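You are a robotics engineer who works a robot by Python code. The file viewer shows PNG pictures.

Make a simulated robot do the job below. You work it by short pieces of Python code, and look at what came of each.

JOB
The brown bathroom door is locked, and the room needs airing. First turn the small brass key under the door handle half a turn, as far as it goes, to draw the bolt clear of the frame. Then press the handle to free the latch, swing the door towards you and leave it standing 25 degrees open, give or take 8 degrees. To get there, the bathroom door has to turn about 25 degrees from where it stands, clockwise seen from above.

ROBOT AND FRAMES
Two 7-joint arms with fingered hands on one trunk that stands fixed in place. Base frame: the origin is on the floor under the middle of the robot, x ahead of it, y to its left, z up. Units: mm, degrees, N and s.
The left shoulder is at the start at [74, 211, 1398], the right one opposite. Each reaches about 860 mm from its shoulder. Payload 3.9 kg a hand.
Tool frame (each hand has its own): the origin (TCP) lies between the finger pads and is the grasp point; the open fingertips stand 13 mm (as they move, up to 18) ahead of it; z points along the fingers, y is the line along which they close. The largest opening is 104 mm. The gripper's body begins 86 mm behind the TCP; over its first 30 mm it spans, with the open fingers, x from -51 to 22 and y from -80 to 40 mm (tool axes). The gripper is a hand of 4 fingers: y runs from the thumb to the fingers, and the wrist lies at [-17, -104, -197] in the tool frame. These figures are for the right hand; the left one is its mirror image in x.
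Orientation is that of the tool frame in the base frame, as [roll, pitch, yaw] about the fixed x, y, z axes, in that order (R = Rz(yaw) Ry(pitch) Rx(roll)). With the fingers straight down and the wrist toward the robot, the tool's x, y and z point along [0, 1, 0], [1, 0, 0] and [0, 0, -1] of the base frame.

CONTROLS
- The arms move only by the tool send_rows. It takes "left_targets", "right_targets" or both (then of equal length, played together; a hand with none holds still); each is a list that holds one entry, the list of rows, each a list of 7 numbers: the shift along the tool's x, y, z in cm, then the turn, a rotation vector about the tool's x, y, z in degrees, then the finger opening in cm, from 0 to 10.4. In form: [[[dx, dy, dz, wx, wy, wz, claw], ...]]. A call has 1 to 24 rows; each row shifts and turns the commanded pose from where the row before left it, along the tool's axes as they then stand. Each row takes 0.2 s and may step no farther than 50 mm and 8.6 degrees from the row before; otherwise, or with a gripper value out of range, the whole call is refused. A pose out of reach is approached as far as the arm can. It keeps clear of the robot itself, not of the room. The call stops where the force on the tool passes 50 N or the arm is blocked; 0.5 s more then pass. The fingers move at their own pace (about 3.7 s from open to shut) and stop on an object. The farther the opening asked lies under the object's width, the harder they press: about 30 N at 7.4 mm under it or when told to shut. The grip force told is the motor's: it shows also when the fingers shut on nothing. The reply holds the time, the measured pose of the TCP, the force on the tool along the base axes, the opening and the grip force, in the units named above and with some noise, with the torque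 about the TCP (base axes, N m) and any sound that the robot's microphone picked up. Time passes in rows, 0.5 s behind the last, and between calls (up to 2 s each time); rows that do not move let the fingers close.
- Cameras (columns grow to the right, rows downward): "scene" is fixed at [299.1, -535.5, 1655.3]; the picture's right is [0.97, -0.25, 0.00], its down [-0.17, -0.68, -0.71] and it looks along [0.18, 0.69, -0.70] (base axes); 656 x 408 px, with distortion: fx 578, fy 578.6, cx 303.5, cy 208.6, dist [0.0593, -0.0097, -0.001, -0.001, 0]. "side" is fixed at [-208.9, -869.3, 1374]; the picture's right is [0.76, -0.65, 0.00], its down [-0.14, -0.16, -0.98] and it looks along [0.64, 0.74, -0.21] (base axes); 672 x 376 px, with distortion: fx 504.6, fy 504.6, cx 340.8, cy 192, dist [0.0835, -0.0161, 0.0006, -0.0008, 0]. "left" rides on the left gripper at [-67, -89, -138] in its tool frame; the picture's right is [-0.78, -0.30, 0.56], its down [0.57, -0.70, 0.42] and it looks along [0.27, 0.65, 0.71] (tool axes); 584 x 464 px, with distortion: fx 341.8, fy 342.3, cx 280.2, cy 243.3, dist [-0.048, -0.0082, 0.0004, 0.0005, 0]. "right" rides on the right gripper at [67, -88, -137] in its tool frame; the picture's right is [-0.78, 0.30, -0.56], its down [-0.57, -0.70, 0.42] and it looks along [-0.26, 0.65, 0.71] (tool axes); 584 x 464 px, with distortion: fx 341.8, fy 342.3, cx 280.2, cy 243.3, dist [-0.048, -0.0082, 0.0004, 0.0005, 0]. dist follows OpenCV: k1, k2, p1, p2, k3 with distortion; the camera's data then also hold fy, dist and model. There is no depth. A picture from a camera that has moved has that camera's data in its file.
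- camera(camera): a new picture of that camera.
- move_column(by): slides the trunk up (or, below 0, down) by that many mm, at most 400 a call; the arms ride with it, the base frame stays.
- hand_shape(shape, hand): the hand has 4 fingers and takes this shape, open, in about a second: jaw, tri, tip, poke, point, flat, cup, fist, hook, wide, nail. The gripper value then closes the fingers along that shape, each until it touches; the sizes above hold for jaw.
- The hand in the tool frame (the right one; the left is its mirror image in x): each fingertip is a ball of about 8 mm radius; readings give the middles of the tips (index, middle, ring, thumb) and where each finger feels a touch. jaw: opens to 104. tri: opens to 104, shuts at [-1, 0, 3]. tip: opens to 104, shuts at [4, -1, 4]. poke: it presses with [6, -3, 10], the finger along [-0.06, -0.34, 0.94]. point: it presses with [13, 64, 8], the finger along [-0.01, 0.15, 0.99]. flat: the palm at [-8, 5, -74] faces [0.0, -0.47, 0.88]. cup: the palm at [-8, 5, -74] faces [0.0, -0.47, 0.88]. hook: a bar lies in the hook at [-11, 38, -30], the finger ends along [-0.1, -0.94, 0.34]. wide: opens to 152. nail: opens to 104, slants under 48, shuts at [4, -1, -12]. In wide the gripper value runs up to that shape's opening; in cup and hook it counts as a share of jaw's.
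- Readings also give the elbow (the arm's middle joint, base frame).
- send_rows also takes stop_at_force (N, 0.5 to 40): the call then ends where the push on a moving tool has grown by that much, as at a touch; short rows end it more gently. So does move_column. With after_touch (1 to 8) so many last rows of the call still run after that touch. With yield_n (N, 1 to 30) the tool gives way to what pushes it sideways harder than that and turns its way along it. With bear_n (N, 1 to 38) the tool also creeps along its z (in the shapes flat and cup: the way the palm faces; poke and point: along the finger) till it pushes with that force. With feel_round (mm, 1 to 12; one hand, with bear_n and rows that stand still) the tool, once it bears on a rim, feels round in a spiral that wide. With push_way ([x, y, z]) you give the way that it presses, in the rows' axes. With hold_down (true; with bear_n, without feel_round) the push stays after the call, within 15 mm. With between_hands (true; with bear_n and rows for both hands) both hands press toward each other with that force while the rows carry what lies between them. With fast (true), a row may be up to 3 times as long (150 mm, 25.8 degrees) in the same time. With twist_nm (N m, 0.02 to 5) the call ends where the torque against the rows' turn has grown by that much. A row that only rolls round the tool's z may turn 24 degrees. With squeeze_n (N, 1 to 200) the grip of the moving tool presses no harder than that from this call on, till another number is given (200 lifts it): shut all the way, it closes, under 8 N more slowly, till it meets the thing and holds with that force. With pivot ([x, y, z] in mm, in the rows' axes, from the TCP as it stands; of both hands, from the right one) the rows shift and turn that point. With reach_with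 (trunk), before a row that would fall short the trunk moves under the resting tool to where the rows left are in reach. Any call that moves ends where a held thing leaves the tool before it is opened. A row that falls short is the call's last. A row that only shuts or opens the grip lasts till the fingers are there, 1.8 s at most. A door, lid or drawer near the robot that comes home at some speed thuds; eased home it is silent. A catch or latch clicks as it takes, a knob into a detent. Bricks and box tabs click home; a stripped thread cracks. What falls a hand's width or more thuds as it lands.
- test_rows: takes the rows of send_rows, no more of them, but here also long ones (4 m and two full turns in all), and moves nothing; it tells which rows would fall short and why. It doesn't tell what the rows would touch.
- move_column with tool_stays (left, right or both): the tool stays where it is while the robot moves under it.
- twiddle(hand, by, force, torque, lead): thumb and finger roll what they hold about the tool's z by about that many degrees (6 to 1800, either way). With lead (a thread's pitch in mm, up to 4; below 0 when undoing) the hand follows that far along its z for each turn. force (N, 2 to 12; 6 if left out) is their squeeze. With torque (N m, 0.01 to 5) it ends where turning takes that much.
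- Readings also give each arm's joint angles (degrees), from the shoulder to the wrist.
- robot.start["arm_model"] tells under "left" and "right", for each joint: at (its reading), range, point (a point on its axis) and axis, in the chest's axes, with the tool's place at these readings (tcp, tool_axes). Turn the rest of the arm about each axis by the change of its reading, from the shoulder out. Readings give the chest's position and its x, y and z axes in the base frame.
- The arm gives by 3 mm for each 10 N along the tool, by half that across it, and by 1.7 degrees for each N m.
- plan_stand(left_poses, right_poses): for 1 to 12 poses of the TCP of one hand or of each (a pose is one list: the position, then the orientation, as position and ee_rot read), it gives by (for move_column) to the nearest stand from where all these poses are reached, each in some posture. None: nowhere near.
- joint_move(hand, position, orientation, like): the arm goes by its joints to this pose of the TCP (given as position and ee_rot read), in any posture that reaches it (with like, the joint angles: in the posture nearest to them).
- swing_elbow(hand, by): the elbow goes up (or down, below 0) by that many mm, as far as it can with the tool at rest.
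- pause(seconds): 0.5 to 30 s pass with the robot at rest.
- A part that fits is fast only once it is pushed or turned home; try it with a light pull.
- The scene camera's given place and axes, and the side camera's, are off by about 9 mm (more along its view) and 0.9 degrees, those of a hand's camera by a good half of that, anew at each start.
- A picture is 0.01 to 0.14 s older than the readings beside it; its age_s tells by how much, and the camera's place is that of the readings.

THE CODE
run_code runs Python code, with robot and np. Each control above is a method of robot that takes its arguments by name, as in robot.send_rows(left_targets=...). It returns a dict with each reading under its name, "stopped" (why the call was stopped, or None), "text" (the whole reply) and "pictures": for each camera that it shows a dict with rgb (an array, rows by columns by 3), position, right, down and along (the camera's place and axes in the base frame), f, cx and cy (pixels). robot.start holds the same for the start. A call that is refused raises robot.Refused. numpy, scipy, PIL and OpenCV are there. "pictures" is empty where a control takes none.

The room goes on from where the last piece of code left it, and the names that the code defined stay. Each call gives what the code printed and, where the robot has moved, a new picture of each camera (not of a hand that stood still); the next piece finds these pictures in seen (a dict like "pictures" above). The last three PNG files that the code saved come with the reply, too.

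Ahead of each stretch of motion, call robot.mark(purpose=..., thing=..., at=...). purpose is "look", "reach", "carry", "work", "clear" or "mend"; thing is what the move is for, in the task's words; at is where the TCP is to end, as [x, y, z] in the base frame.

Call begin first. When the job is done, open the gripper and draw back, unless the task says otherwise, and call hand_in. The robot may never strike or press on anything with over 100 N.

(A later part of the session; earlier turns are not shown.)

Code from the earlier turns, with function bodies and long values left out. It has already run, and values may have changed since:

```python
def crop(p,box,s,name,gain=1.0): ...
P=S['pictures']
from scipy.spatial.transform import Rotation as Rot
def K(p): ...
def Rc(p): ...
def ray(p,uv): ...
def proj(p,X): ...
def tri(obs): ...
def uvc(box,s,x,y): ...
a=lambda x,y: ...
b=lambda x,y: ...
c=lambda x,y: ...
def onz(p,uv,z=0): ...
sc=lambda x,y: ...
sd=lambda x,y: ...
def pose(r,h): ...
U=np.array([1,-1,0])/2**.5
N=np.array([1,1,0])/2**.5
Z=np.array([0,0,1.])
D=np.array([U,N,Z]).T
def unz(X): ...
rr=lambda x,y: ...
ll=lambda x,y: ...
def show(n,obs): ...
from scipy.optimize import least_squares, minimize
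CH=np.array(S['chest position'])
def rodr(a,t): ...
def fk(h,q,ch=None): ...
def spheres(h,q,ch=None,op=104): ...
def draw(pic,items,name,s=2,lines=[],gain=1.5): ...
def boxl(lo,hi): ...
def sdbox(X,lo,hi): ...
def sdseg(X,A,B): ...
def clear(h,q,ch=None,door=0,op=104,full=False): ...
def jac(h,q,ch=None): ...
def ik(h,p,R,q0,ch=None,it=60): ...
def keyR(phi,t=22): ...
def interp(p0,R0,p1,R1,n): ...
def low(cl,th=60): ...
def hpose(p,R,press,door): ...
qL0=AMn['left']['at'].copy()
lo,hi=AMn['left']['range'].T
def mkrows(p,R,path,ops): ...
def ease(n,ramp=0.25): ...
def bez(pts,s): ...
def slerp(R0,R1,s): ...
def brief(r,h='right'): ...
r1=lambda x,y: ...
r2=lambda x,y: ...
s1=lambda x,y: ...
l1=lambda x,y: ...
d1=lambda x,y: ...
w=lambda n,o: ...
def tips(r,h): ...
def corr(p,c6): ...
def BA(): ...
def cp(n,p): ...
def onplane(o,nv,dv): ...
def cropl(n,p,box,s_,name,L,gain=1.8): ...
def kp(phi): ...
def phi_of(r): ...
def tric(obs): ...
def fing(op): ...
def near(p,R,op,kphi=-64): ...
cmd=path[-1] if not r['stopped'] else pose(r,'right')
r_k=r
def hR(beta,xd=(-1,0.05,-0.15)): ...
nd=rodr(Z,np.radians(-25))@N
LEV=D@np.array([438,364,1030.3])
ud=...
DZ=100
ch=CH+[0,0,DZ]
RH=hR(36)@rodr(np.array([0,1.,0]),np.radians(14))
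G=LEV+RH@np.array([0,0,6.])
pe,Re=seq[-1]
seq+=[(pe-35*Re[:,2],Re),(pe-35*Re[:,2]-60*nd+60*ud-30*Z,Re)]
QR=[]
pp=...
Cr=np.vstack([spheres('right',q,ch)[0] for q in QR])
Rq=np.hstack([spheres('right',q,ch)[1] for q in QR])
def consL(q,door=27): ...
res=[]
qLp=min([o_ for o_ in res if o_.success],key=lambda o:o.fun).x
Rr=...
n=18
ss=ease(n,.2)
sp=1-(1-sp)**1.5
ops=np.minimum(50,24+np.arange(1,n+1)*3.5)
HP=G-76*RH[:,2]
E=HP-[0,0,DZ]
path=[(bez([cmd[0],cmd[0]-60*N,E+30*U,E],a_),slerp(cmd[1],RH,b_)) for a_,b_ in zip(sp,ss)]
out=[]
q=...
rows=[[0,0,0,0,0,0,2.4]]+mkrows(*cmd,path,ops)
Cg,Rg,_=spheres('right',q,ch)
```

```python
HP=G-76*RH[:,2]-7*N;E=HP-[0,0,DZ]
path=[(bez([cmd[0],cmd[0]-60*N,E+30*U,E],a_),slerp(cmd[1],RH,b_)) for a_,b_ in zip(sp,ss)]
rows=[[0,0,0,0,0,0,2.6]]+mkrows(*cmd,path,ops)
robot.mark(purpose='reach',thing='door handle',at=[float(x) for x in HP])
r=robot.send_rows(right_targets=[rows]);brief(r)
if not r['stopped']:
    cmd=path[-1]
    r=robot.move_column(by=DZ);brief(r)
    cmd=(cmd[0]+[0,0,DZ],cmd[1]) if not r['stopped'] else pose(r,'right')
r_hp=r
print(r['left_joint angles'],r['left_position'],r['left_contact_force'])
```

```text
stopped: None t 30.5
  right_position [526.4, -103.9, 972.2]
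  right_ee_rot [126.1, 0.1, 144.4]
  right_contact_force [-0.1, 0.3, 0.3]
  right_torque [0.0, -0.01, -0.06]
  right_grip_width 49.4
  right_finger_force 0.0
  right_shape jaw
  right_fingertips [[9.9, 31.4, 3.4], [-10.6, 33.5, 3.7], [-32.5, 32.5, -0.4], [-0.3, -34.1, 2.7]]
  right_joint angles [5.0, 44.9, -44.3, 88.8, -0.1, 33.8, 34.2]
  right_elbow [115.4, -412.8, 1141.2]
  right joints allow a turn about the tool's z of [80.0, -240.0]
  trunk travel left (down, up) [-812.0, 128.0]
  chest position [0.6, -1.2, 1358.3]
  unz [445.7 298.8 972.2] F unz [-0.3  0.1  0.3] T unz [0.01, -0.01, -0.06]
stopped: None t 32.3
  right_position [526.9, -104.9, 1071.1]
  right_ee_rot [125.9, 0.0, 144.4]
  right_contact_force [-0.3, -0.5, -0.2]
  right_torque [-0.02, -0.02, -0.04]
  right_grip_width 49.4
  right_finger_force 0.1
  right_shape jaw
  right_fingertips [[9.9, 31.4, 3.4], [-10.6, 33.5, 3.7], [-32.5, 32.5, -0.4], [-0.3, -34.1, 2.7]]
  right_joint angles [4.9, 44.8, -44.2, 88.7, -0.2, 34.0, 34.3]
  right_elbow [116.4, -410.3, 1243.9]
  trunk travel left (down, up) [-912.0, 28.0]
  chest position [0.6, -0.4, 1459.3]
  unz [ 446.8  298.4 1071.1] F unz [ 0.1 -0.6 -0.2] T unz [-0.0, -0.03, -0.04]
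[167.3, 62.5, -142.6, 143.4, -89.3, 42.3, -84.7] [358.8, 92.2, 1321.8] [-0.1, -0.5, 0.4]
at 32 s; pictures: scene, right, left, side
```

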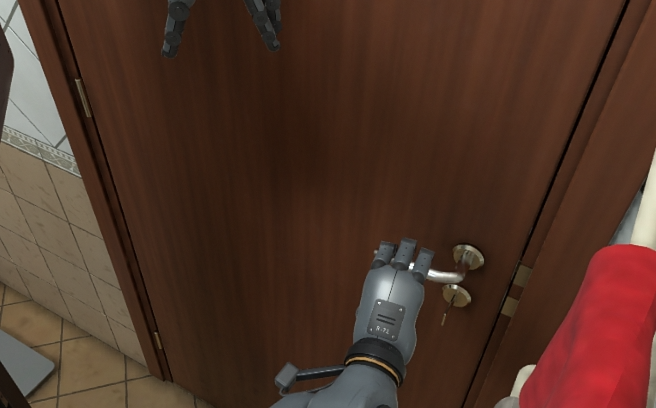

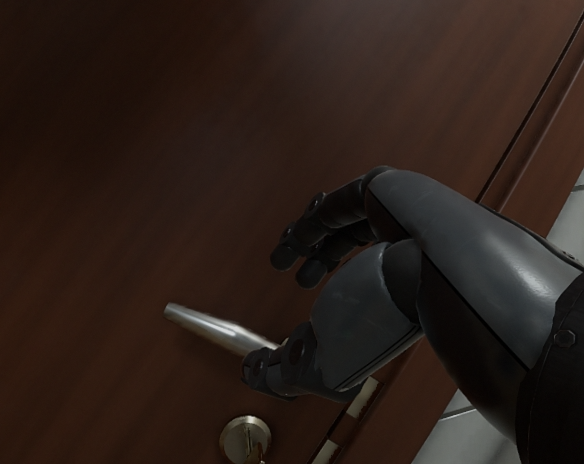

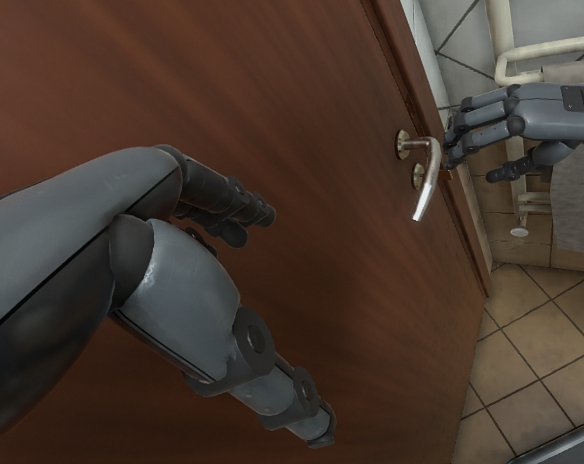

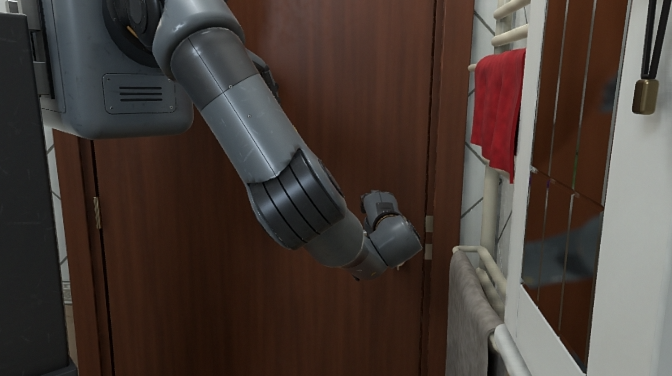

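```python
P3=dict(seen)
crop(P3['side'],(70,180,130,250),10,'a.png',2);crop(P3['scene'],(55,65,115,135),10,'b.png',2)
qL0=np.array(r_hp['left_joint angles'])
Cg,Rg,_=spheres('right',r_hp['right_joint angles'],ch);Cr=np.vstack([Cr,Cg]);Rq=np.r_[Rq,Rg]
def consL2(q):
    C,Rr,_=spheres('left',q,ch);o=[consL(q),550-(C@U+Rr)[11:]]
    for s_ in (.06,.12,.18,.25):
        C,Rr,_=spheres('left',qL0+(q-qL0)*s_,ch);o.append((416-(C@N+Rr))[13:]-22)
    for s_ in (.6,.7,.8,.9):
        C,Rr,_=spheres('left',qL0+(q-qL0)*s_,ch);o.append(570-(C@U+Rr)[11:]);o.append((np.linalg.norm(C[:,None]-Cg[None],axis=2)-Rr[:,None]-Rg[None]).min(1)-60)
    return np.concatenate(o)
res=[]
for q0 in [[166,0,-112,79,-83,-29,-57],[166,0,-95,75,-100,20,-84],[166,0,-90,70,-89,42,-85]]:
    o_=minimize(lambda q:(((q-qL0)*[1,1,1,1,.6,.6,.6])**2).sum()/1000,q0,method='SLSQP',bounds=list(zip(lo+2.5,hi-2.5)),constraints={'type':'ineq','fun':lambda q:consL2(q)/50},options={'maxiter':60})
    p,R,pts,_=fk('left',o_.x,ch);print(o_.success,round(o_.fun,2),o_.x,'tcp',p,'el',pts[3],'wr',pts[5],round(consL2(o_.x).min(),1));res.append(o_)
qLp=min([o_ for o_ in res if o_.success],key=lambda o:o.fun).x
A_,B_=fk('left',qL0,ch)[0],fk('left',qLp,ch)[0]
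for s_ in np.linspace(0,1,11):
    q=qL0+(qLp-qL0)*s_;C,Rr,_=spheres('left',q,ch);p=fk('left',q,ch)[0]
    print(p,int(sdseg(p[None],A_,B_)[0]),low(clear('left',q,ch),80),int((np.linalg.norm(C[:,None]-Cg[None],axis=2)-Rr[:,None]-Rg[None]).min()))
```

```text
True 9.52 [ 167.5    4.9 -108.6   80.5  -80.3  -11.5  -77.7] tcp [ 224.2 -446.5 1475.8] el [ 144.3   46.9 1727.7] wr [ 231.4 -244.4 1570.2] -0.0
True 9.77 [ 167.5    6.9 -102.6   77.6  -58.5    8.9  -86. ] tcp [ 218.3 -461.9 1515.3] el [ 142.    54.1 1733.4] wr [ 181.2 -265.5 1614.6] 0.0
True 9.75 [167.5  10.3 -91.7  79.3 -64.7  24.8 -85.7] tcp [ 169.1 -442.  1523.9] el [ 137.4   68.1 1743.3] wr [ 121.2 -259.3 1642.8] -0.0
[ 358.9   92.6 1321.4] 0 {'door': (13, 'el'), 'wall': (26, 'el'), 'chest': (64, 'wr')} 223
[ 393.    51.2 1347.5] 46 {'door': (29, 'fi'), 'wall': (54, 'el')} 216
[ 417.6    2.2 1373.9] 84 {'door': (47, 'fi')} 205
[ 431.5  -53.1 1399.1] 113 {'door': (70, 'el')} 191
[ 433.9 -113.1 1421.7] 131 {} 174
[ 424.2 -175.7 1440.6] 137 {} 154
[ 402.9 -238.4 1455.1] 131 {} 134
[ 370.6 -299.  1465.4] 112 {} 114
[ 328.8 -355.  1471.7] 83 {} 96
[ 279.2 -404.7 1474.8] 45 {'chest': (78, 'fo')} 81
[ 224.2 -446.5 1475.8] 0 {'chest': (63, 'fo')} 71
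at 32 s; pictures: a.png, b.png
```

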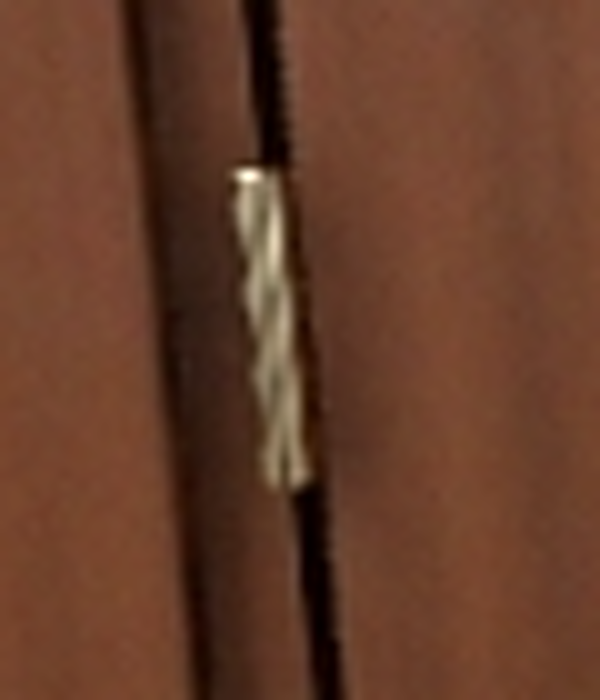

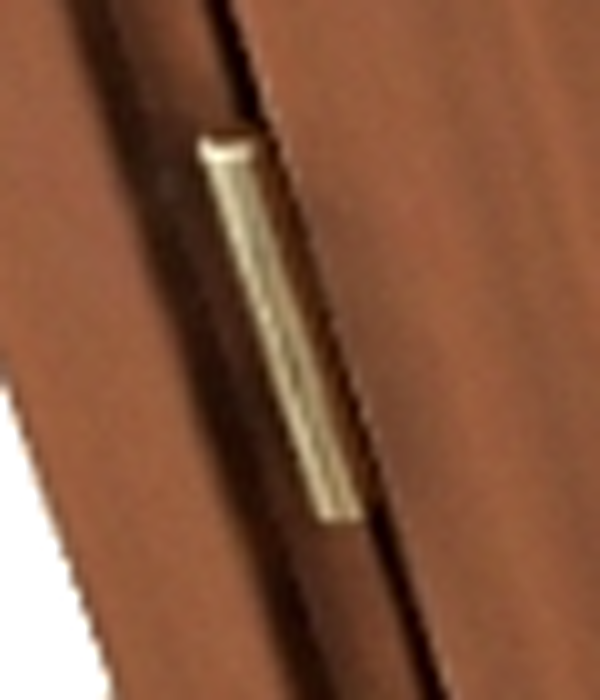

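```python
print('hinge',tric([('side',P3['side'],uvc((70,180),10,260,171)),('scene',P3['scene'],uvc((55,65),10,232,141))]),tric([('side',P3['side'],uvc((70,180),10,296,487)),('scene',P3['scene'],uvc((55,65),10,349,503))]))
pL,RL,_,_=fk('left',qLp,ch)
robot.mark(purpose='clear',thing='bathroom door',at=[float(x) for x in pL])
try:
    r=robot.joint_move(hand='left',position=[float(x) for x in pL],orientation=[float(x) for x in Rot.from_matrix(RL).as_euler('xyz',degrees=True)],like=[float(x) for x in qLp])
    brief(r,'left');print(r['right_position'],r['right_joint angles'])
    print(low(clear('left',r['left_joint angles'],np.array(r['chest position']),door=26),120))
except robot.Refused as e: print('refused',e)
```

```text
hinge (array([-226.8,  413.1, 1090.4]), array([1., 1.])) (array([-228.2,  415. , 1009.9]), array([0.1, 0.1]))
refused it found no way there; nothing moved
at 32 s; pictures: scene, side
```

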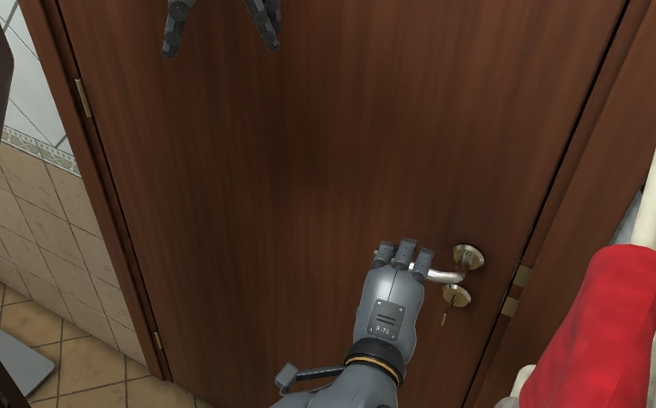

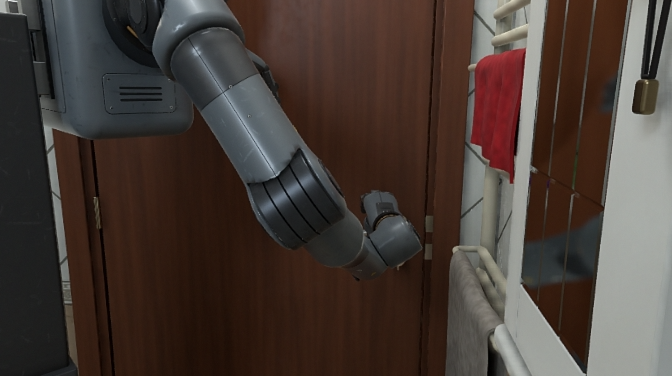

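```python
pl0,Rl0=pose(r_hp,'left')
def testL(qs,n=20):
    qs=[qL0]+[np.array(q,float) for q in qs];Q=[]
    for A,B in zip(qs,qs[1:]): Q+=[A+(B-A)*s_ for s_ in np.linspace(0,1,n//(len(qs)-1)+1)[1:]]
    return robot.test_rows(left_targets=[mkrows(pl0,Rl0,[fk('left',q,ch)[:2] for q in Q],104)])['text'].split('\n')[0]
for q in [qLp,res[2].x,[168,20,-108,80,-80,-11,-78],[168,30,-108,80,-80,-11,-78],[168,20,-90,55,-80,10,-78],[168,25,-60,70,-80,10,-78],[168,25,-30,90,-80,10,-78]]:
    print(np.array(q),fk('left',q,ch)[0],testL([q]))
for x in (160,205,250): print(onplane(w('side',sd(x,30)),np.array([0,1.,0]),0))
```

```text
[ 167.5    4.9 -108.6   80.5  -80.3  -11.5  -77.7] [ 224.2 -446.5 1475.8] left hand would fall short: row 19, 20 (row 19: the arm would meet the robot's body; short by 12.0 mm and 2.0 degrees; another posture of the arm reaches the last pose; with reach_with the robot looks for a place from which the rows are in reach)
[167.5  10.3 -91.7  79.3 -64.7  24.8 -85.7] [ 169.1 -442.  1523.9] left hand would fall short: row 20 (row 20: the arm would meet the robot's body; short by 36.0 mm and 4.0 degrees; no clear posture reaches the last pose from here; it does with the tool turned by [-22.0, 17.0, -10.0] degrees about the base axes; with reach_with the robot looks for a place from which the rows are in reach)
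[ 168   20 -108   80  -80  -11  -78] [ 252.  -423.9 1651.8] every row is in reach
[ 168   30 -108   80  -80  -11  -78] [ 271.1 -382.  1758.9] every row is in reach
[168  20 -90  55 -80  10 -78] [ 195.  -433.8 1897. ] every row is in reach
[168  25 -60  70 -80  10 -78] [-108.6 -366.5 1879.8] every row is in reach
[168  25 -30  90 -80  10 -78] [-371.9 -146.  1768.9] left hand would fall short: row 9, 10, 11, 12, 13, 14, 15, 16, 17, 18, 19, 20 (row 9: the arm would meet the robot's body; short by 48.0 mm and 5.0 degrees; another posture of the arm reaches the last pose; with reach_with the robot looks for a place from which the rows are in reach)
[  21.5    0.  1467. ]
[  52.6    0.  1469.9]
[  85.6    0.  1473. ]
at 32 s; pictures: scene, side
```

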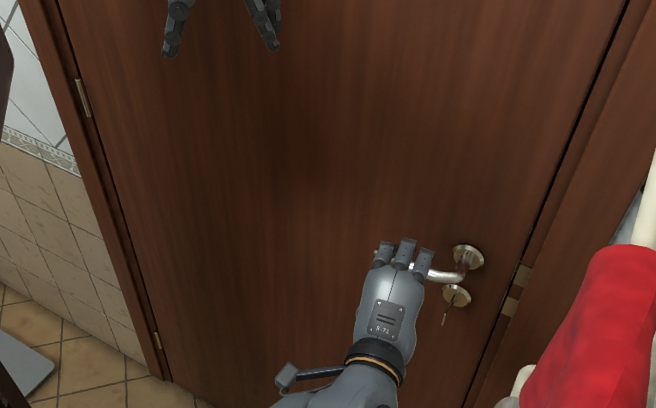

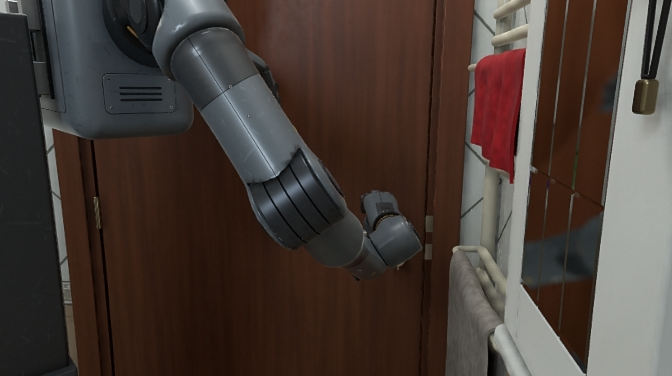

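```python
HINGE=np.array([-226,411,0.]);HB=D@HINGE
for q in [[168.5,10,-106,80,-80,-11,-78],[168.5,13,-106,82,-80,-11,-78],[168.5,16,-106,84,-80,-15,-78],[168.5,16,-100,84,-80,-5,-78],[168.5,20,-102,86,-80,-12,-78],[168.5,20,-95,84,-80,0,-78],[168.5,24,-95,88,-80,0,-78]]:
    q=np.array(q,float);qq=qL0.copy()
    for s_ in np.linspace(0,1,21)[1:]: qq,e=ik('left',*fk('left',qL0+(q-qL0)*s_,ch)[:2],qq,ch)
    o,nm=clear('left',q,ch,door=25,full=True)
    print(q,fk('left',q,ch)[0],'door arm/hand',o['door'][:12].min().round(),o['door'][12:].min().round(),low(clear('left',q,ch,door=25),100),'\n    rows end',qq,testL([q])[:130])
```

```text
[ 168.5   10.  -106.    80.   -80.   -11.   -78. ] [ 208.5 -451.  1543.2] door arm/hand 65.0 131.0 {'door': (64, 'el'), 'cab': (93, 'tip'), 'chest': (83, 'fo')} 
    rows end [ 153.6   12.3  -90.    80.3 -103.2    3.6  -72.7] every row is in reach
[ 168.5   13.  -106.    82.   -80.   -11.   -78. ] [ 211.3 -440.7 1559.4] door arm/hand 60.0 125.0 {'door': (59, 'el'), 'chest': (87, 'fo')} 
    rows end [ 153.7   15.3  -89.7   82.3 -103.7    3.7  -71.6] every row is in reach
[ 168.5   16.  -106.    84.   -80.   -15.   -78. ] [ 199.3 -430.3 1580. ] door arm/hand 55.0 122.0 {'door': (54, 'el'), 'chest': (90, 'wr')} 
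    rows end [ 151.3   18.3  -87.1   84.4 -105.3    1.8  -72. ] every row is in reach
[ 168.5   16.  -100.    84.   -80.    -5.   -78. ] [ 175.3 -438.4 1576.8] door arm/hand 58.0 157.0 {'door': (57, 'el'), 'chest': (80, 'wr')} 
    rows end [ 159.5   16.8  -89.2   84.1 -100.1    4.9  -68.1] every row is in reach
[ 168.5   20.  -102.    86.   -80.   -12.   -78. ] [ 174.4 -423.1 1608.8] door arm/hand 50.0 141.0 {'door': (49, 'el'), 'chest': (87, 'wr')} 
    rows end [ 153.2   21.1  -84.3   86.3 -106.     3.6  -68.6] every row is in reach
[168.5  20.  -95.   84.  -80.    0.  -78. ] [ 150.9 -434.5 1624. ] door arm/hand 53.0 179.0 {'door': (53, 'el'), 'chest': (95, 'wr')} 
    rows end [165.4  20.1 -90.6  83.8 -89.8   3.9 -71.7] every row is in reach
[168.5  24.  -95.   88.  -80.    0.  -78. ] [ 150.8 -415.2 1630.4] door arm/hand 47.0 173.0 {'door': (46, 'el'), 'chest': (90, 'wr')} 
    rows end [166.2  24.1 -91.4  87.8 -88.9   3.2 -71.6] every row is in reach
at 32 s; pictures: scene, side
```

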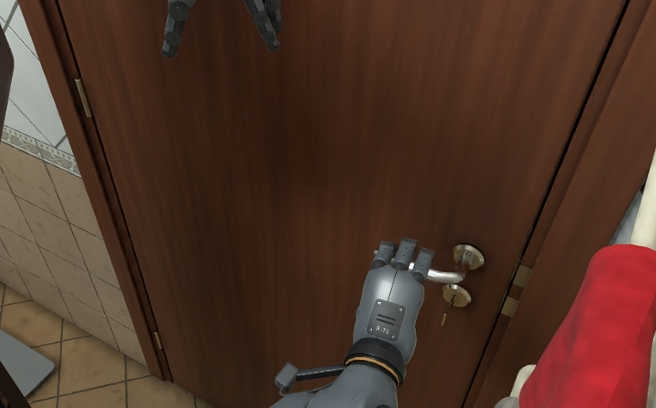

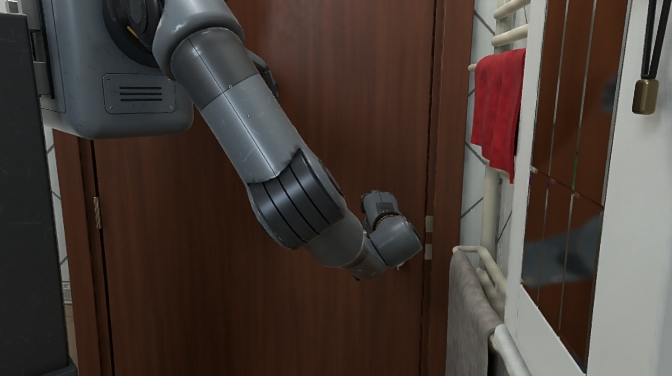

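```python
qLp=np.array([167.5,22,-95,82,-82,0,-78.])
pL,RL,_,_=fk('left',qLp,ch);ok=True
for s_ in np.linspace(0,1,11)[1:]:
    q=qL0+(qLp-qL0)*s_;c_=clear('left',q,ch);p=fk('left',q,ch)[0];print(p,int(sdseg(p[None],pl0,pL)[0]),low(c_,80));ok&=min(v[0] for v in c_.values())>15
if ok:
    robot.mark(purpose='clear',thing='bathroom door',at=[float(x) for x in pL])
    try:
        r=robot.joint_move(hand='left',position=[float(x) for x in pL],orientation=[float(x) for x in Rot.from_matrix(RL).as_euler('xyz',degrees=True)],like=[float(x) for x in qLp])
        brief(r,'left');print(r['right_position'],r['right_joint angles'])
        print(low(clear('left',r['left_joint angles'],np.array(r['chest position']),door=25),120))
    except robot.Refused as e: print('refused',e)
```

```text
[ 392.4   46.3 1355.5] 48 {'door': (26, 'el'), 'wall': (47, 'el')}
[ 414.4   -6.7 1392.1] 88 {'door': (41, 'el'), 'wall': (68, 'el')}
[ 423.8  -65.  1429.8] 118 {'door': (55, 'el')}
[ 420.  -126.5 1467.2] 135 {'door': (71, 'el')}
[ 403.1 -188.8 1503.5] 140 {}
[ 373.7 -249.4 1538.1] 132 {}
[ 333.3 -305.9 1570.9] 113 {}
[ 283.8 -356.2 1602. ] 83 {}
[ 227.7 -398.6 1632. ] 44 {}
[ 167.9 -431.9 1661.7] 0 {}
stopped: None t 34.6
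  left_position [167.9, -431.9, 1660.1]
  left_ee_rot [133.9, 30.8, 11.3]
  left_contact_force [-0.1, -0.1, 0.1]
  left_torque [0.01, 0.03, 0.01]
  left_grip_width 103.4
  left_finger_force 0.1
  left_shape jaw
  left_fingertips [[-12.2, 59.2, 3.5], [10.8, 59.9, 4.6], [35.3, 59.4, 0.4], [-0.7, -59.8, 1.4]]
  left_joint angles [152.7, 21.1, -78.2, 81.7, -97.1, 13.5, -79.7]
  left_elbow [208.8, 126.8, 1744.5]
  trunk travel left (down, up) [-912.0, 28.0]
  chest position [0.4, -1.5, 1457.9]
  unz [ 424.1 -186.7 1660.1] F unz [ 0.  -0.1  0.1] T unz [-0.01, 0.03, 0.01]
[526.4, -104.8, 1072.8] [4.9, 44.9, -44.2, 88.9, -0.2, 33.9, 34.4]
{'door': (-18, 'el'), 'chest': (116, 'wr')}
at 35 s; pictures: scene, left, side
```

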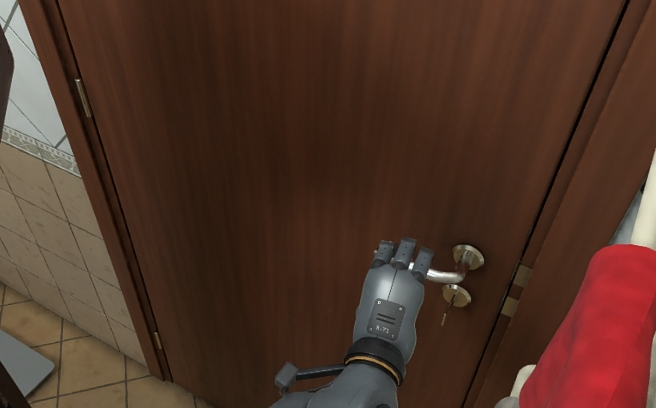

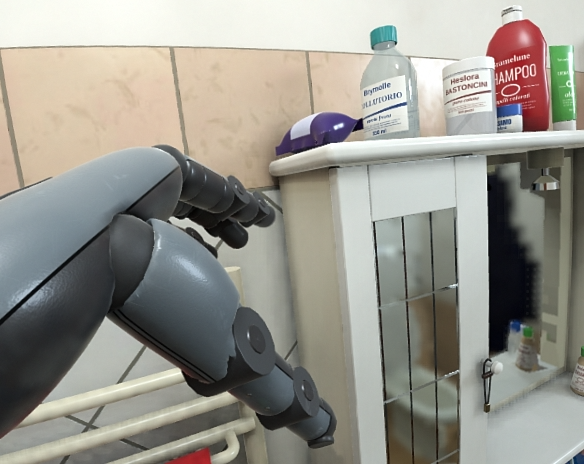

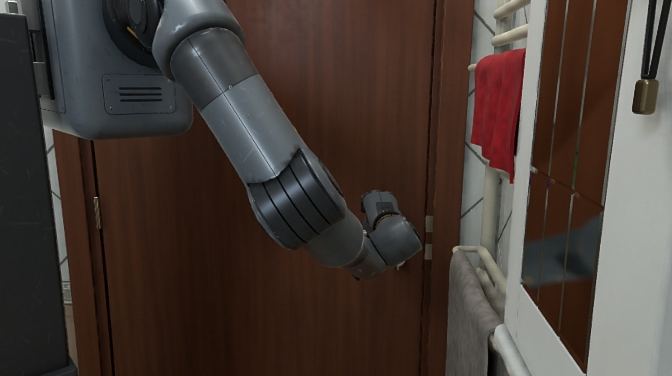

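```python
r_L=r
print(fk('left',r['left_joint angles'],ch)[2][3],fk('left',qLp,ch)[2][3])
by=fk('left',qLp,ch)[2][3][2]-fk('left',r['left_joint angles'],ch)[2][3][2]+3
robot.mark(purpose='clear',thing='bathroom door',at=[float(x) for x in pL])
try:
    r=robot.swing_elbow(hand='left',by=float(by));brief(r,'left')
    print(by,low(clear('left',r['left_joint angles'],np.array(r['chest position']),door=25),120))
except robot.Refused as e: print('refused',e)
```

```text
[ 207.9  125.5 1742.8] [ 140.6  122.3 1767. ]
stopped: None t 35.5
  left_position [165.6, -433.9, 1661.7]
  left_ee_rot [133.6, 30.8, 11.0]
  left_contact_force [0.0, -0.1, -0.4]
  left_torque [0.0, 0.0, 0.0]
  left_grip_width 103.4
  left_finger_force 0.2
  left_shape jaw
  left_fingertips [[-12.2, 59.2, 3.5], [10.8, 59.9, 4.6], [35.3, 59.4, 0.4], [-0.7, -59.8, 1.4]]
  left_joint angles [165.8, 22.1, -92.6, 81.9, -86.6, 2.0, -75.2]
  left_elbow [146.5, 122.6, 1765.5]
  trunk travel left (down, up) [-912.0, 28.0]
  chest position [-1.4, -0.6, 1458.7]
  unz [ 423.9 -189.7 1661.7] F unz [ 0.1 -0.1 -0.4] T unz [0.0, 0.0, 0.0]
27.187184755700855 {'door': (39, 'el'), 'chest': (114, 'wr')}
at 36 s; pictures: scene, side
```

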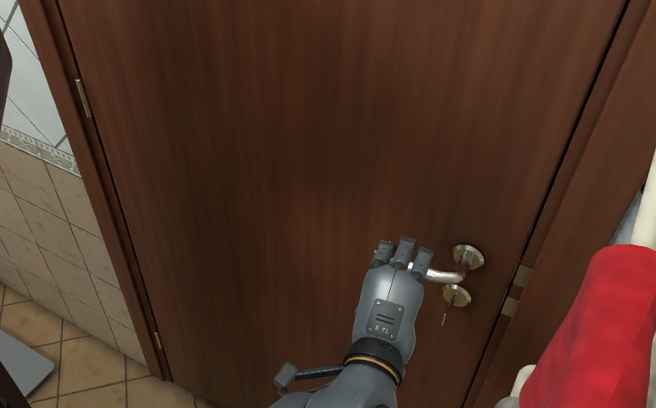

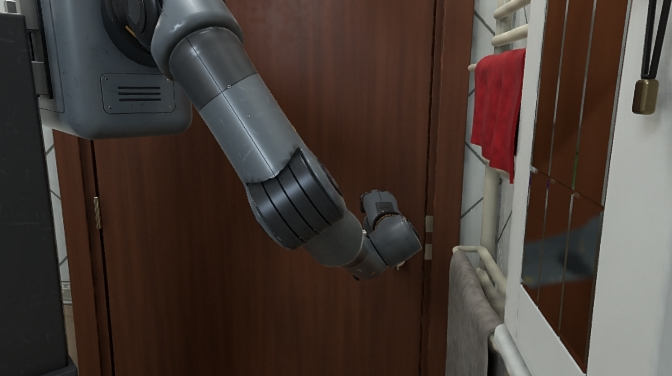

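```python
path=[(bez([cmd[0],G-35*RH[:,2],G],s_),RH) for s_ in ease(8,.3)]
ops=[50,50,50,50,48,45,41,37]
print([float(near(p,R,o,0)[1]) for (p,R),o in zip(path,ops)])
robot.mark(purpose='reach',thing='door handle',at=[float(x) for x in G])
r=robot.send_rows(right_targets=[mkrows(*cmd,path,ops)+[[0,0,0,0,0,0,0]]*2]);brief(r)
cmd=path[-1] if not r['stopped'] else pose(r,'right');r_hg=r
print(r['left_joint angles'],r['left_elbow'])
```

```text
[47.5, 39.2, 27.5, 18.7, 13.2, 11.3, 9.9, 8.4]
stopped: None t 40.1
  right_position [567.6, -48.0, 1026.8]
  right_ee_rot [126.2, -0.3, 144.6]
  right_contact_force [0.4, 1.1, -2.1]
  right_mean force [0.12, 0.82, -0.45]
  right_torque [0.09, 0.03, 0.06]
  right_grip_width 11.2
  right_finger_force 30.1
  right_shape jaw
  right_fingertips [[8.1, 12.8, 3.3], [-10.8, 11.1, 3.0], [-29.5, 9.1, 0.2], [-0.7, -12.5, 2.0]]
  right_touch [[9.8, 9.1, 2.7], [-10.2, 6.9, -0.3], [-29.3, 5.7, -4.7], [-0.3, -7.9, -2.1]]
  right_joint angles [14.4, 32.1, -49.5, 71.5, 0.9, 36.0, 30.8]
  right_elbow [164.3, -351.2, 1212.8]
  right joints allow a turn about the tool's z of [70.0, -240.0]
  trunk travel left (down, up) [-912.0, 28.0]
  chest position [1.7, 0.1, 1459.5]
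  unz [ 435.3  367.4 1026.8] F unz [-0.5  1.1 -2.1] T unz [0.04, 0.08, 0.06]
[165.6, 22.1, -92.5, 81.9, -86.7, 2.2, -75.4] [147.7, 121.8, 1764.4]
at 40 s; pictures: scene, right, left, side
```

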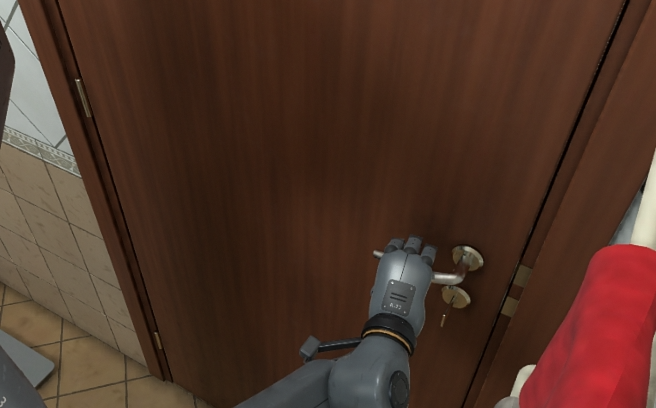

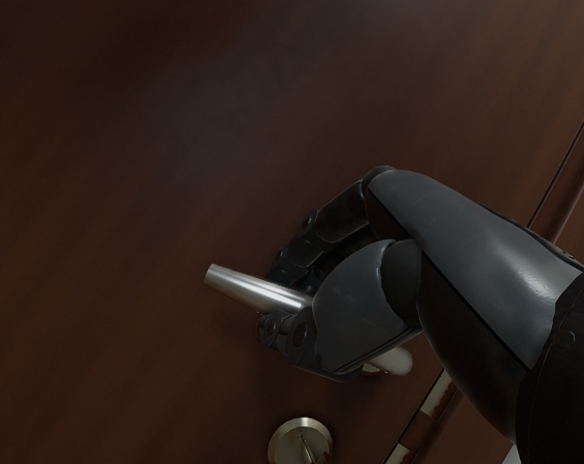

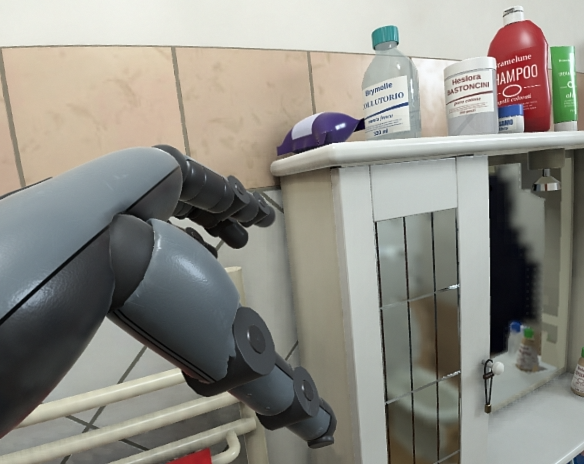

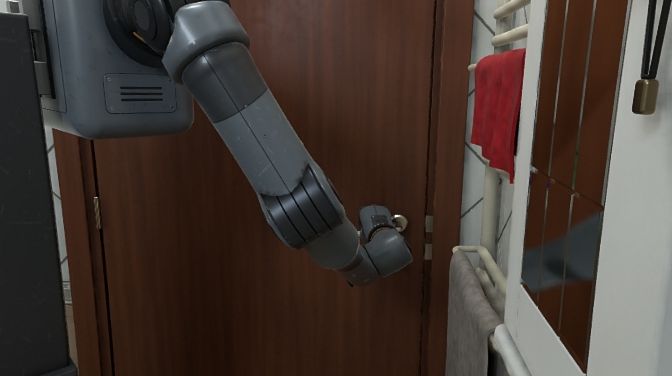

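```python
G1=cmd[0].copy()
def ang(r):
    R=pose(r,'right')[1]@RH.T   # = Rz(-door) * Rot(-N,press)
    nn=R@N;door=45-np.degrees(np.arctan2(nn[1],nn[0]));A=rodr(Z,np.radians(door))@R
    return round(np.degrees(Rot.from_matrix(A).as_rotvec()@-N),1),round(door,1)
prs=[2,5,8.5,12,15.5,19,22.5,26,29,32,35,38,41,44,47]
path=[hpose(G1,RH,a_,0) for a_ in prs]
robot.mark(purpose='work',thing='door handle',at=[float(x) for x in hpose(G1,RH,40,0)[0]])
r=robot.send_rows(right_targets=[mkrows(*cmd,path,0)],stop_at_force=22);brief(r);print(ang(r))
cmd=path[-1] if not r['stopped'] else pose(r,'right');r_p=r
ps=robot.camera(camera='scene')['pictures']['scene'];crop(ps,(365,220,545,380),6,'c.png',1.6)
pr=robot.camera(camera='right')['pictures']['right'];crop(pr,(150,230,450,464),3,'b.png',2)
```

```text
stopped: stopped in row 15 (right hand): the held thing left the tool; the commanded pose is now the measured one t 44.5
  right_position [591.5, -67.0, 989.7]
  right_ee_rot [134.7, 45.8, 146.9]
  right_contact_force [-2.7, 4.4, 4.9]
  right_torque [-0.13, 0.34, -0.46]
  right_grip_width 5.4
  right_finger_force 2.7
  right_shape jaw
  right_fingertips [[7.2, 8.0, 3.8], [-10.7, 3.0, 1.9], [-30.1, 3.6, 0.4], [0.0, -8.6, 0.3]]
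  right_touch [[13.9, 20.2, -47.4], [-13.0, 22.4, 0.7], [-34.5, 10.0, 4.6], None]
  right_joint angles [11.6, 25.3, -42.7, 65.6, -14.0, 32.2, -8.2]
  right_elbow [151.1, -325.4, 1201.6]
  right joints allow a turn about the tool's z of [80.0, -250.0]
  trunk travel left (down, up) [-912.0, 28.0]
  chest position [-0.9, 0.6, 1459.6]
  stopped in row 15 (right hand) the held thing left the tool; the commanded pose is now the measured one
  unz [465.6 370.9 989.7] F unz [-5.   1.2  4.9] T unz [-0.33, 0.15, -0.46]
(np.float64(46.1), np.float64(0.0))
at 44 s; pictures: scene, right, left, side, c.png, b.png
```

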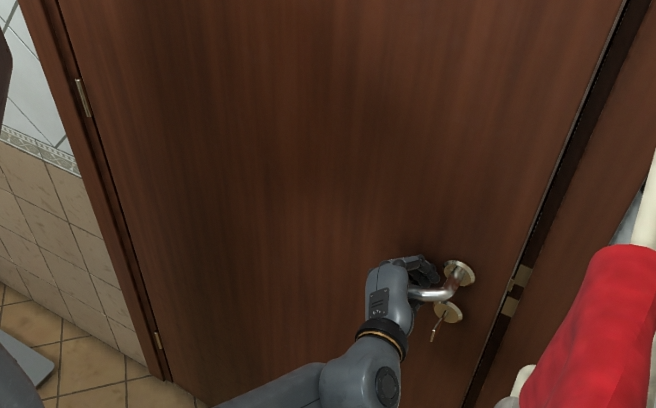

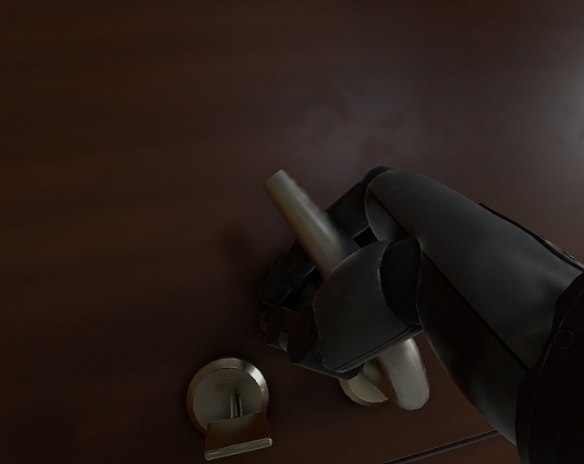

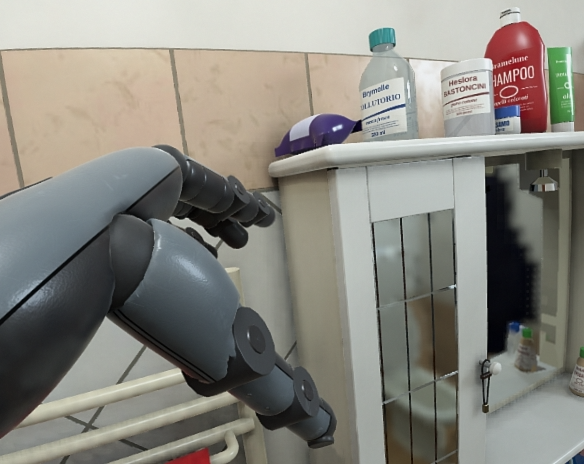

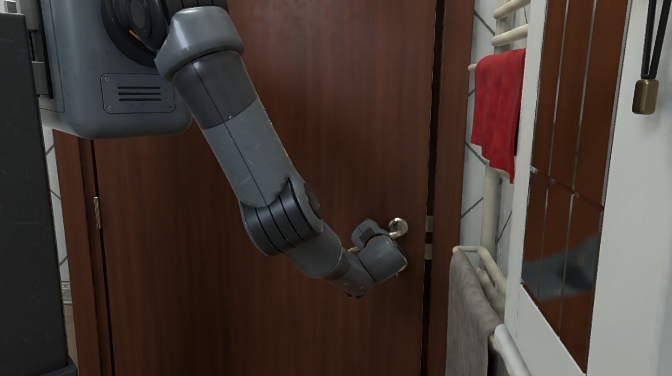

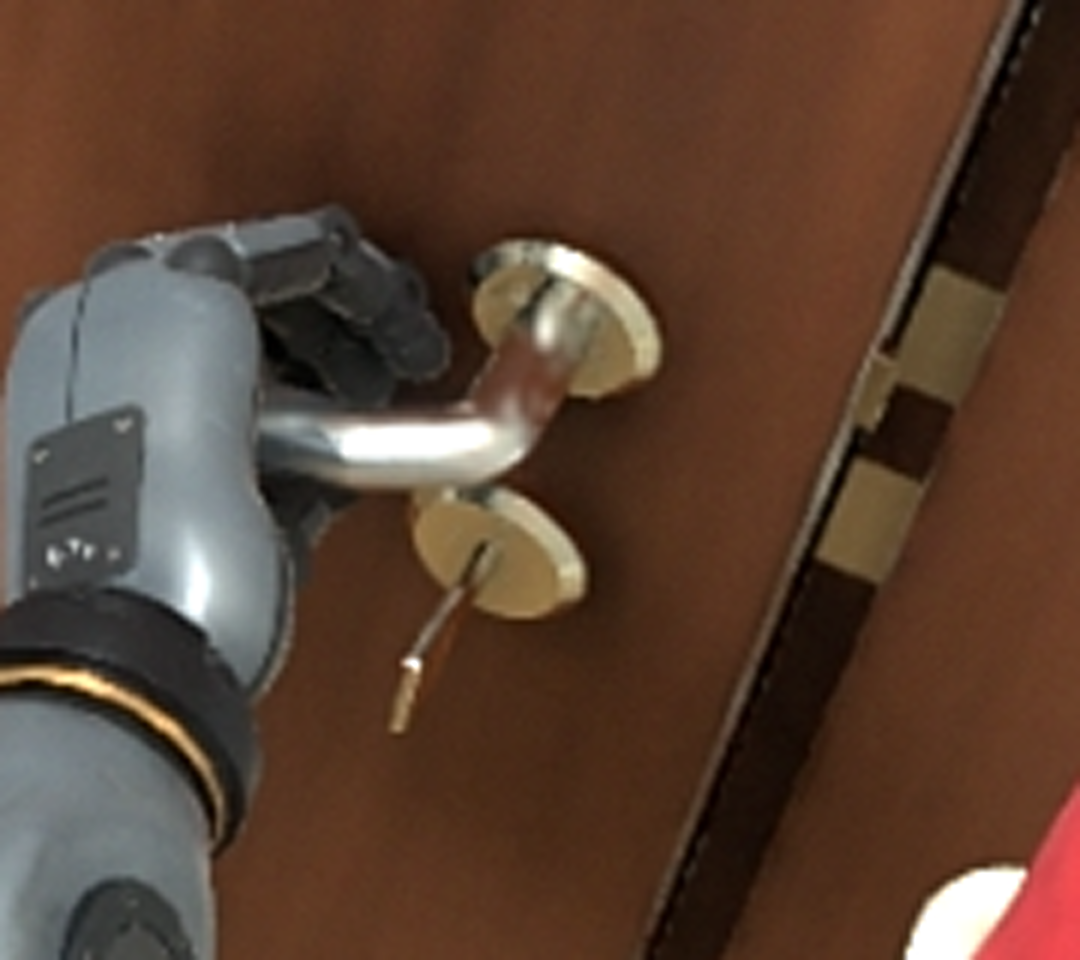

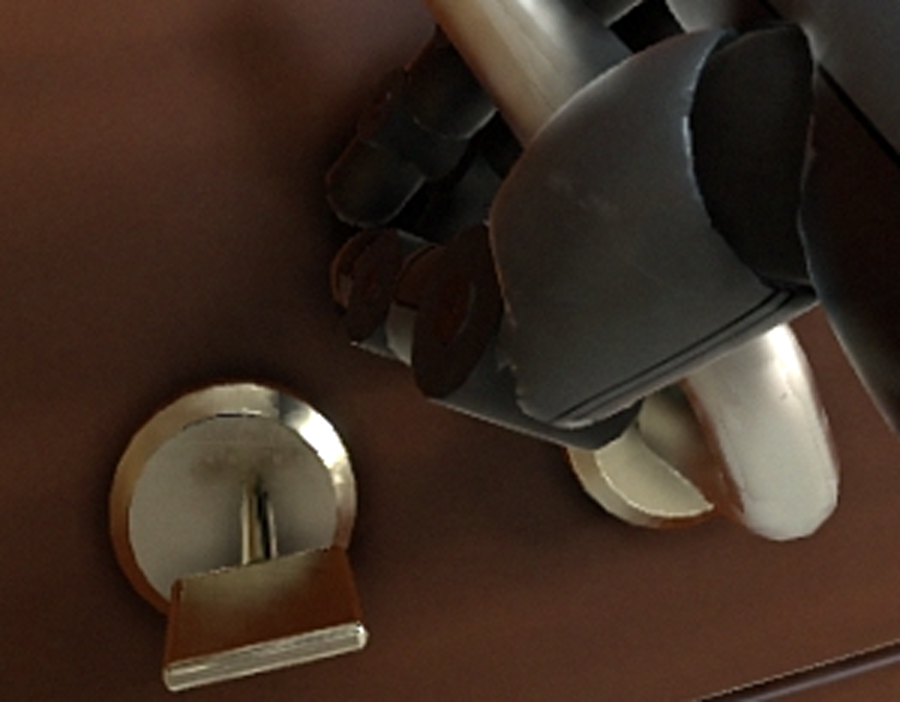

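```python
P4=dict(seen)
kt=tric([('scene',ps,uvc((365,220),6,412,663)),('right',pr,uvc((150,230),3,362,635))]);kb=tric([('scene',ps,uvc((365,220),6,397,728)),('right',pr,uvc((150,230),3,170,679))]);print(kt,kb)
def doorang(X,X0):
    a_=X-HINGE;b_=np.array(X0)-HINGE;return np.degrees(np.arctan2(b_[1],b_[0])-np.arctan2(a_[1],a_[0]))
d0=doorang((kt[0]+kb[0])/2,[512.4,360.2,955]);print('door',d0)
lv=np.array([(512,372,1039.4),(491.4,364.7,1036.4),(468.2,364.2,1033.7),(440.6,364.3,1031.1),(416,368.9,1024.9),(391.5,372,1019.5)])@D.T
best=min((np.linalg.norm(proj(cp('right',pr),hpose(lv[-1],RH,a_,d0)[0])[0]-[274,177]),a_) for a_ in np.arange(0,45,.5));print('lever angle',best)
p_,R_=pose(r_p,'right')
print('lever in tool',np.array([R_.T@(hpose(x,RH,best[1],d0)[0]-p_) for x in lv]))
def doorn(X,d): return ((X-HB)@rodr(Z,np.radians(-d))+HB)@D
print('touches in door frame',[doorn(p_+R_@np.array(t),d0) for t in r_p['right_touch'] if t],'tcp',doorn(p_,d0))
crop(P4['side'],(335,195,455,300),8,'a.png',1.8)
print(r_p['left_joint angles'],r_p['left_elbow'])
```

```text
(array([510.1, 321.7, 972.2]), array([1.4, 1.4])) (array([510.5, 321.6, 945.9]), array([1.2, 1.2]))
door 2.984926364704332
lever angle (np.float64(8.395515028355854), np.float64(14.5))
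lever in tool [[-59.8 -25.  -39.1]
 [-39.8 -20.1 -47. ]
 [-19.   -9.9 -49.9]
 [  5.3   3.1 -53.1]
 [ 28.2  14.5 -50.2]
 [ 50.9  25.7 -48.9]]
touches in door frame [array([ 429.4,  376.8, 1013. ]), array([ 460.7,  422.1, 1009.8]), array([ 484.7,  422.4, 1017.1])] tcp [466.8 406.9 989.7]
[165.5, 22.1, -92.3, 81.9, -86.7, 2.3, -75.5] [147.7, 121.8, 1764.4]
at 44 s; pictures: a.png
```

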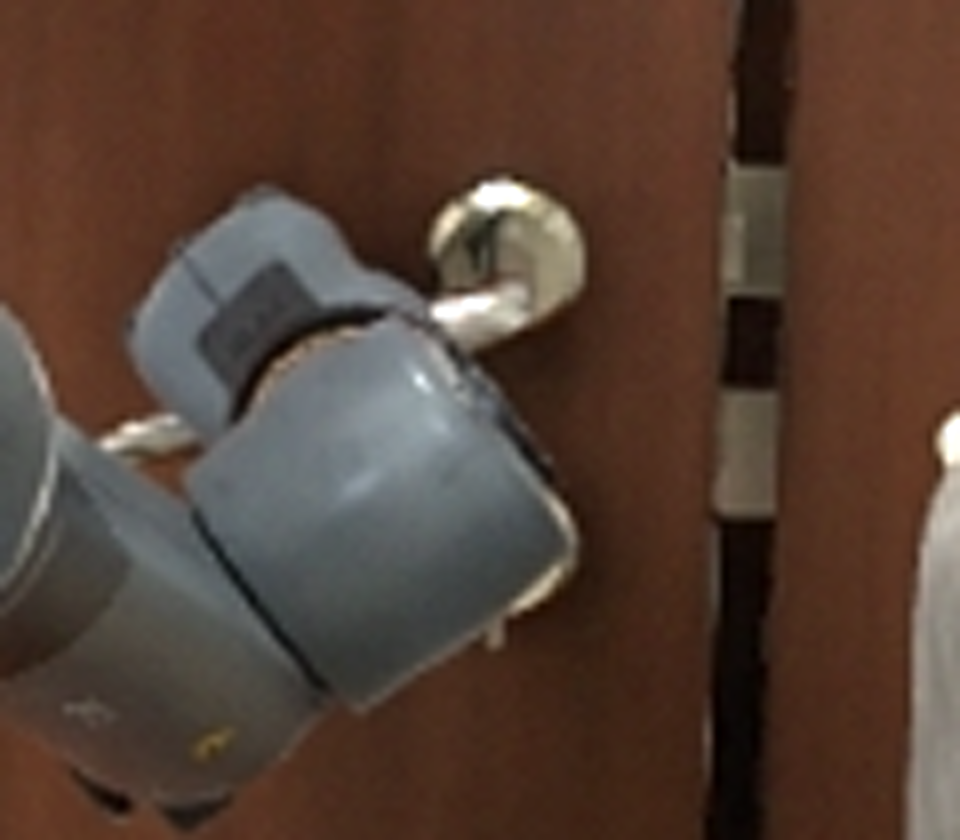

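```python
for uv in [(55,366),(0,332),(22,400)]:
    X=onz(cp('scene',P['scene']),uv,15);print('plate',X,'gap to door at 27',419-doorn(X,27)[1])
print(low(clear('left',r_p['left_joint angles'],ch,door=27),150))
G2=LEV+RH@np.array([0,0,20.])
B0=rodr(Z,np.radians(d0));pa=HB+B0@(cmd[0]-HB);Ra=B0@cmd[1]
n=24;sr=np.r_[ease(8,.2),np.ones(16)]
t=(np.arange(21)+.5)/21;v=np.minimum(1,np.minimum(t/.3,(1-t)/.45));sdo=np.r_[np.zeros(3),np.cumsum(v)/v.sum()]
dd=d0+(24.6-d0)*sdo
path=[hpose(pa+(G2-pa)*a_,slerp(Ra,RH,a_),0,d_) for a_,d_ in zip(sr,dd)]
q=np.array(r_p['right_joint angles'])
for i,((p,R),d_) in enumerate(zip(path,dd)):
    q,e=ik('right',p,R,q,ch)
    if i<9 or i%5==3: print(round(d_,1),q,fk('right',q,ch)[2][3],'finger-door',round(419-7.5-doorn(p+fing(0)@R.T,d_)[:,1].max(),1),'rest lever in tool',R.T@(hpose(lv[3],RH,0,d_)[0]-p))
print('now finger-door',419-7.5-doorn(cmd[0]+fing(0)@cmd[1].T,d0)[:,1].max())
rows=mkrows(*cmd,path,0);A=np.array(rows);print(np.linalg.norm(A[:,:3],axis=1)*10,np.linalg.norm(A[:,3:6],axis=1).max())
print(robot.test_rows(right_targets=[rows])['text'])
```

```text
plate [-216.6  600.8   15. ] gap to door at 27 291.9794218772339
plate [-394.9  777.    15. ] gap to door at 27 407.0802950420674
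plate [-303.8  507.4   15. ] gap to door at 27 403.7214532911443
{'door': (25, 'el'), 'cab': (122, 'tip'), 'chest': (114, 'wr')}
3.0 [ 11.   25.9 -42.8  67.1 -13.5  31.8  -6.4] [ 151.4 -328.2 1199.8] finger-door -6.7 rest lever in tool [ -2.9  14.1 -60.9]
3.0 [ 10.7  27.1 -43.4  68.6 -11.5  32.   -1. ] [ 149.3 -333.6 1201.4] finger-door -2.7 rest lever in tool [  0.6  12.1 -54.3]
3.0 [ 10.3  28.2 -44.   70.2  -9.2  32.3   4.6] [ 147.  -338.8 1203.1] finger-door 1.5 rest lever in tool [  3.    9.6 -47.3]
3.1 [  9.6  29.3 -44.4  71.9  -6.9  32.4   9.9] [ 142.8 -344.1 1204.4] finger-door 5.8 rest lever in tool [  3.9   7.  -40.4]
3.5 [  8.1  30.5 -44.4  74.3  -4.6  32.4  14.9] [ 135.2 -350.1 1205.4] finger-door 10.1 rest lever in tool [  3.3   4.5 -33.7]
4.2 [  6.   31.8 -44.   77.2  -2.3  32.2  19.4] [ 124.  -356.6 1206.3] finger-door 14.4 rest lever in tool [  1.4   2.4 -27.5]
5.1 [  3.2  33.  -43.3  80.4  -0.1  31.9  23.3] [ 109.3 -362.9 1207.3] finger-door 18.4 rest lever in tool [ -1.5   0.9 -22.2]
6.2 [  0.1  33.8 -42.   83.3   0.5  31.4  23.8] [  93.2 -367.2 1207.9] finger-door 19.8 rest lever in tool [ -2.6   0.6 -20.5]
7.7 [ -3.5  34.3 -40.2  86.1   0.3  30.9  22.5] [  74.8 -370.3 1208.8] finger-door 19.8 rest lever in tool [ -2.6   0.6 -20.5]
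15.9 [-23.8  34.6 -31.7  98.8  -0.6  31.5  15.3] [ -27.8 -369.7 1227.1] finger-door 19.8 rest lever in tool [ -2.6   0.6 -20.5]
22.4 [-39.   32.5 -27.  105.   -0.9  35.5   9.5] [ -99.1 -352.  1256.6] finger-door 19.8 rest lever in tool [ -2.6   0.6 -20.5]
24.6 [-43.7  31.6 -25.9 106.3  -0.9  37.6   7.6] [-119.7 -343.9 1268.7] finger-door 19.8 rest lever in tool [ -2.6   0.6 -20.5]
now finger-door -7.973409400398225
[ 2.4  7.2  7.7  8.7 11.  13.6 15.9 15.1 16.6 19.  19.  19.  19.  19.  19.  17.1 15.1 13.1 11.1  9.1  7.   5.   3.   1. ] 7.173361524766874
every row is in reach
right fingertips at the last pose, as now bent (base frame): [[337.0, -176.0, 1015.0], [342.0, -193.0, 1013.0], [351.0, -210.0, 1015.0], [329.0, -188.0, 1004.0]]
at 44 s; pictures: scene, side
```

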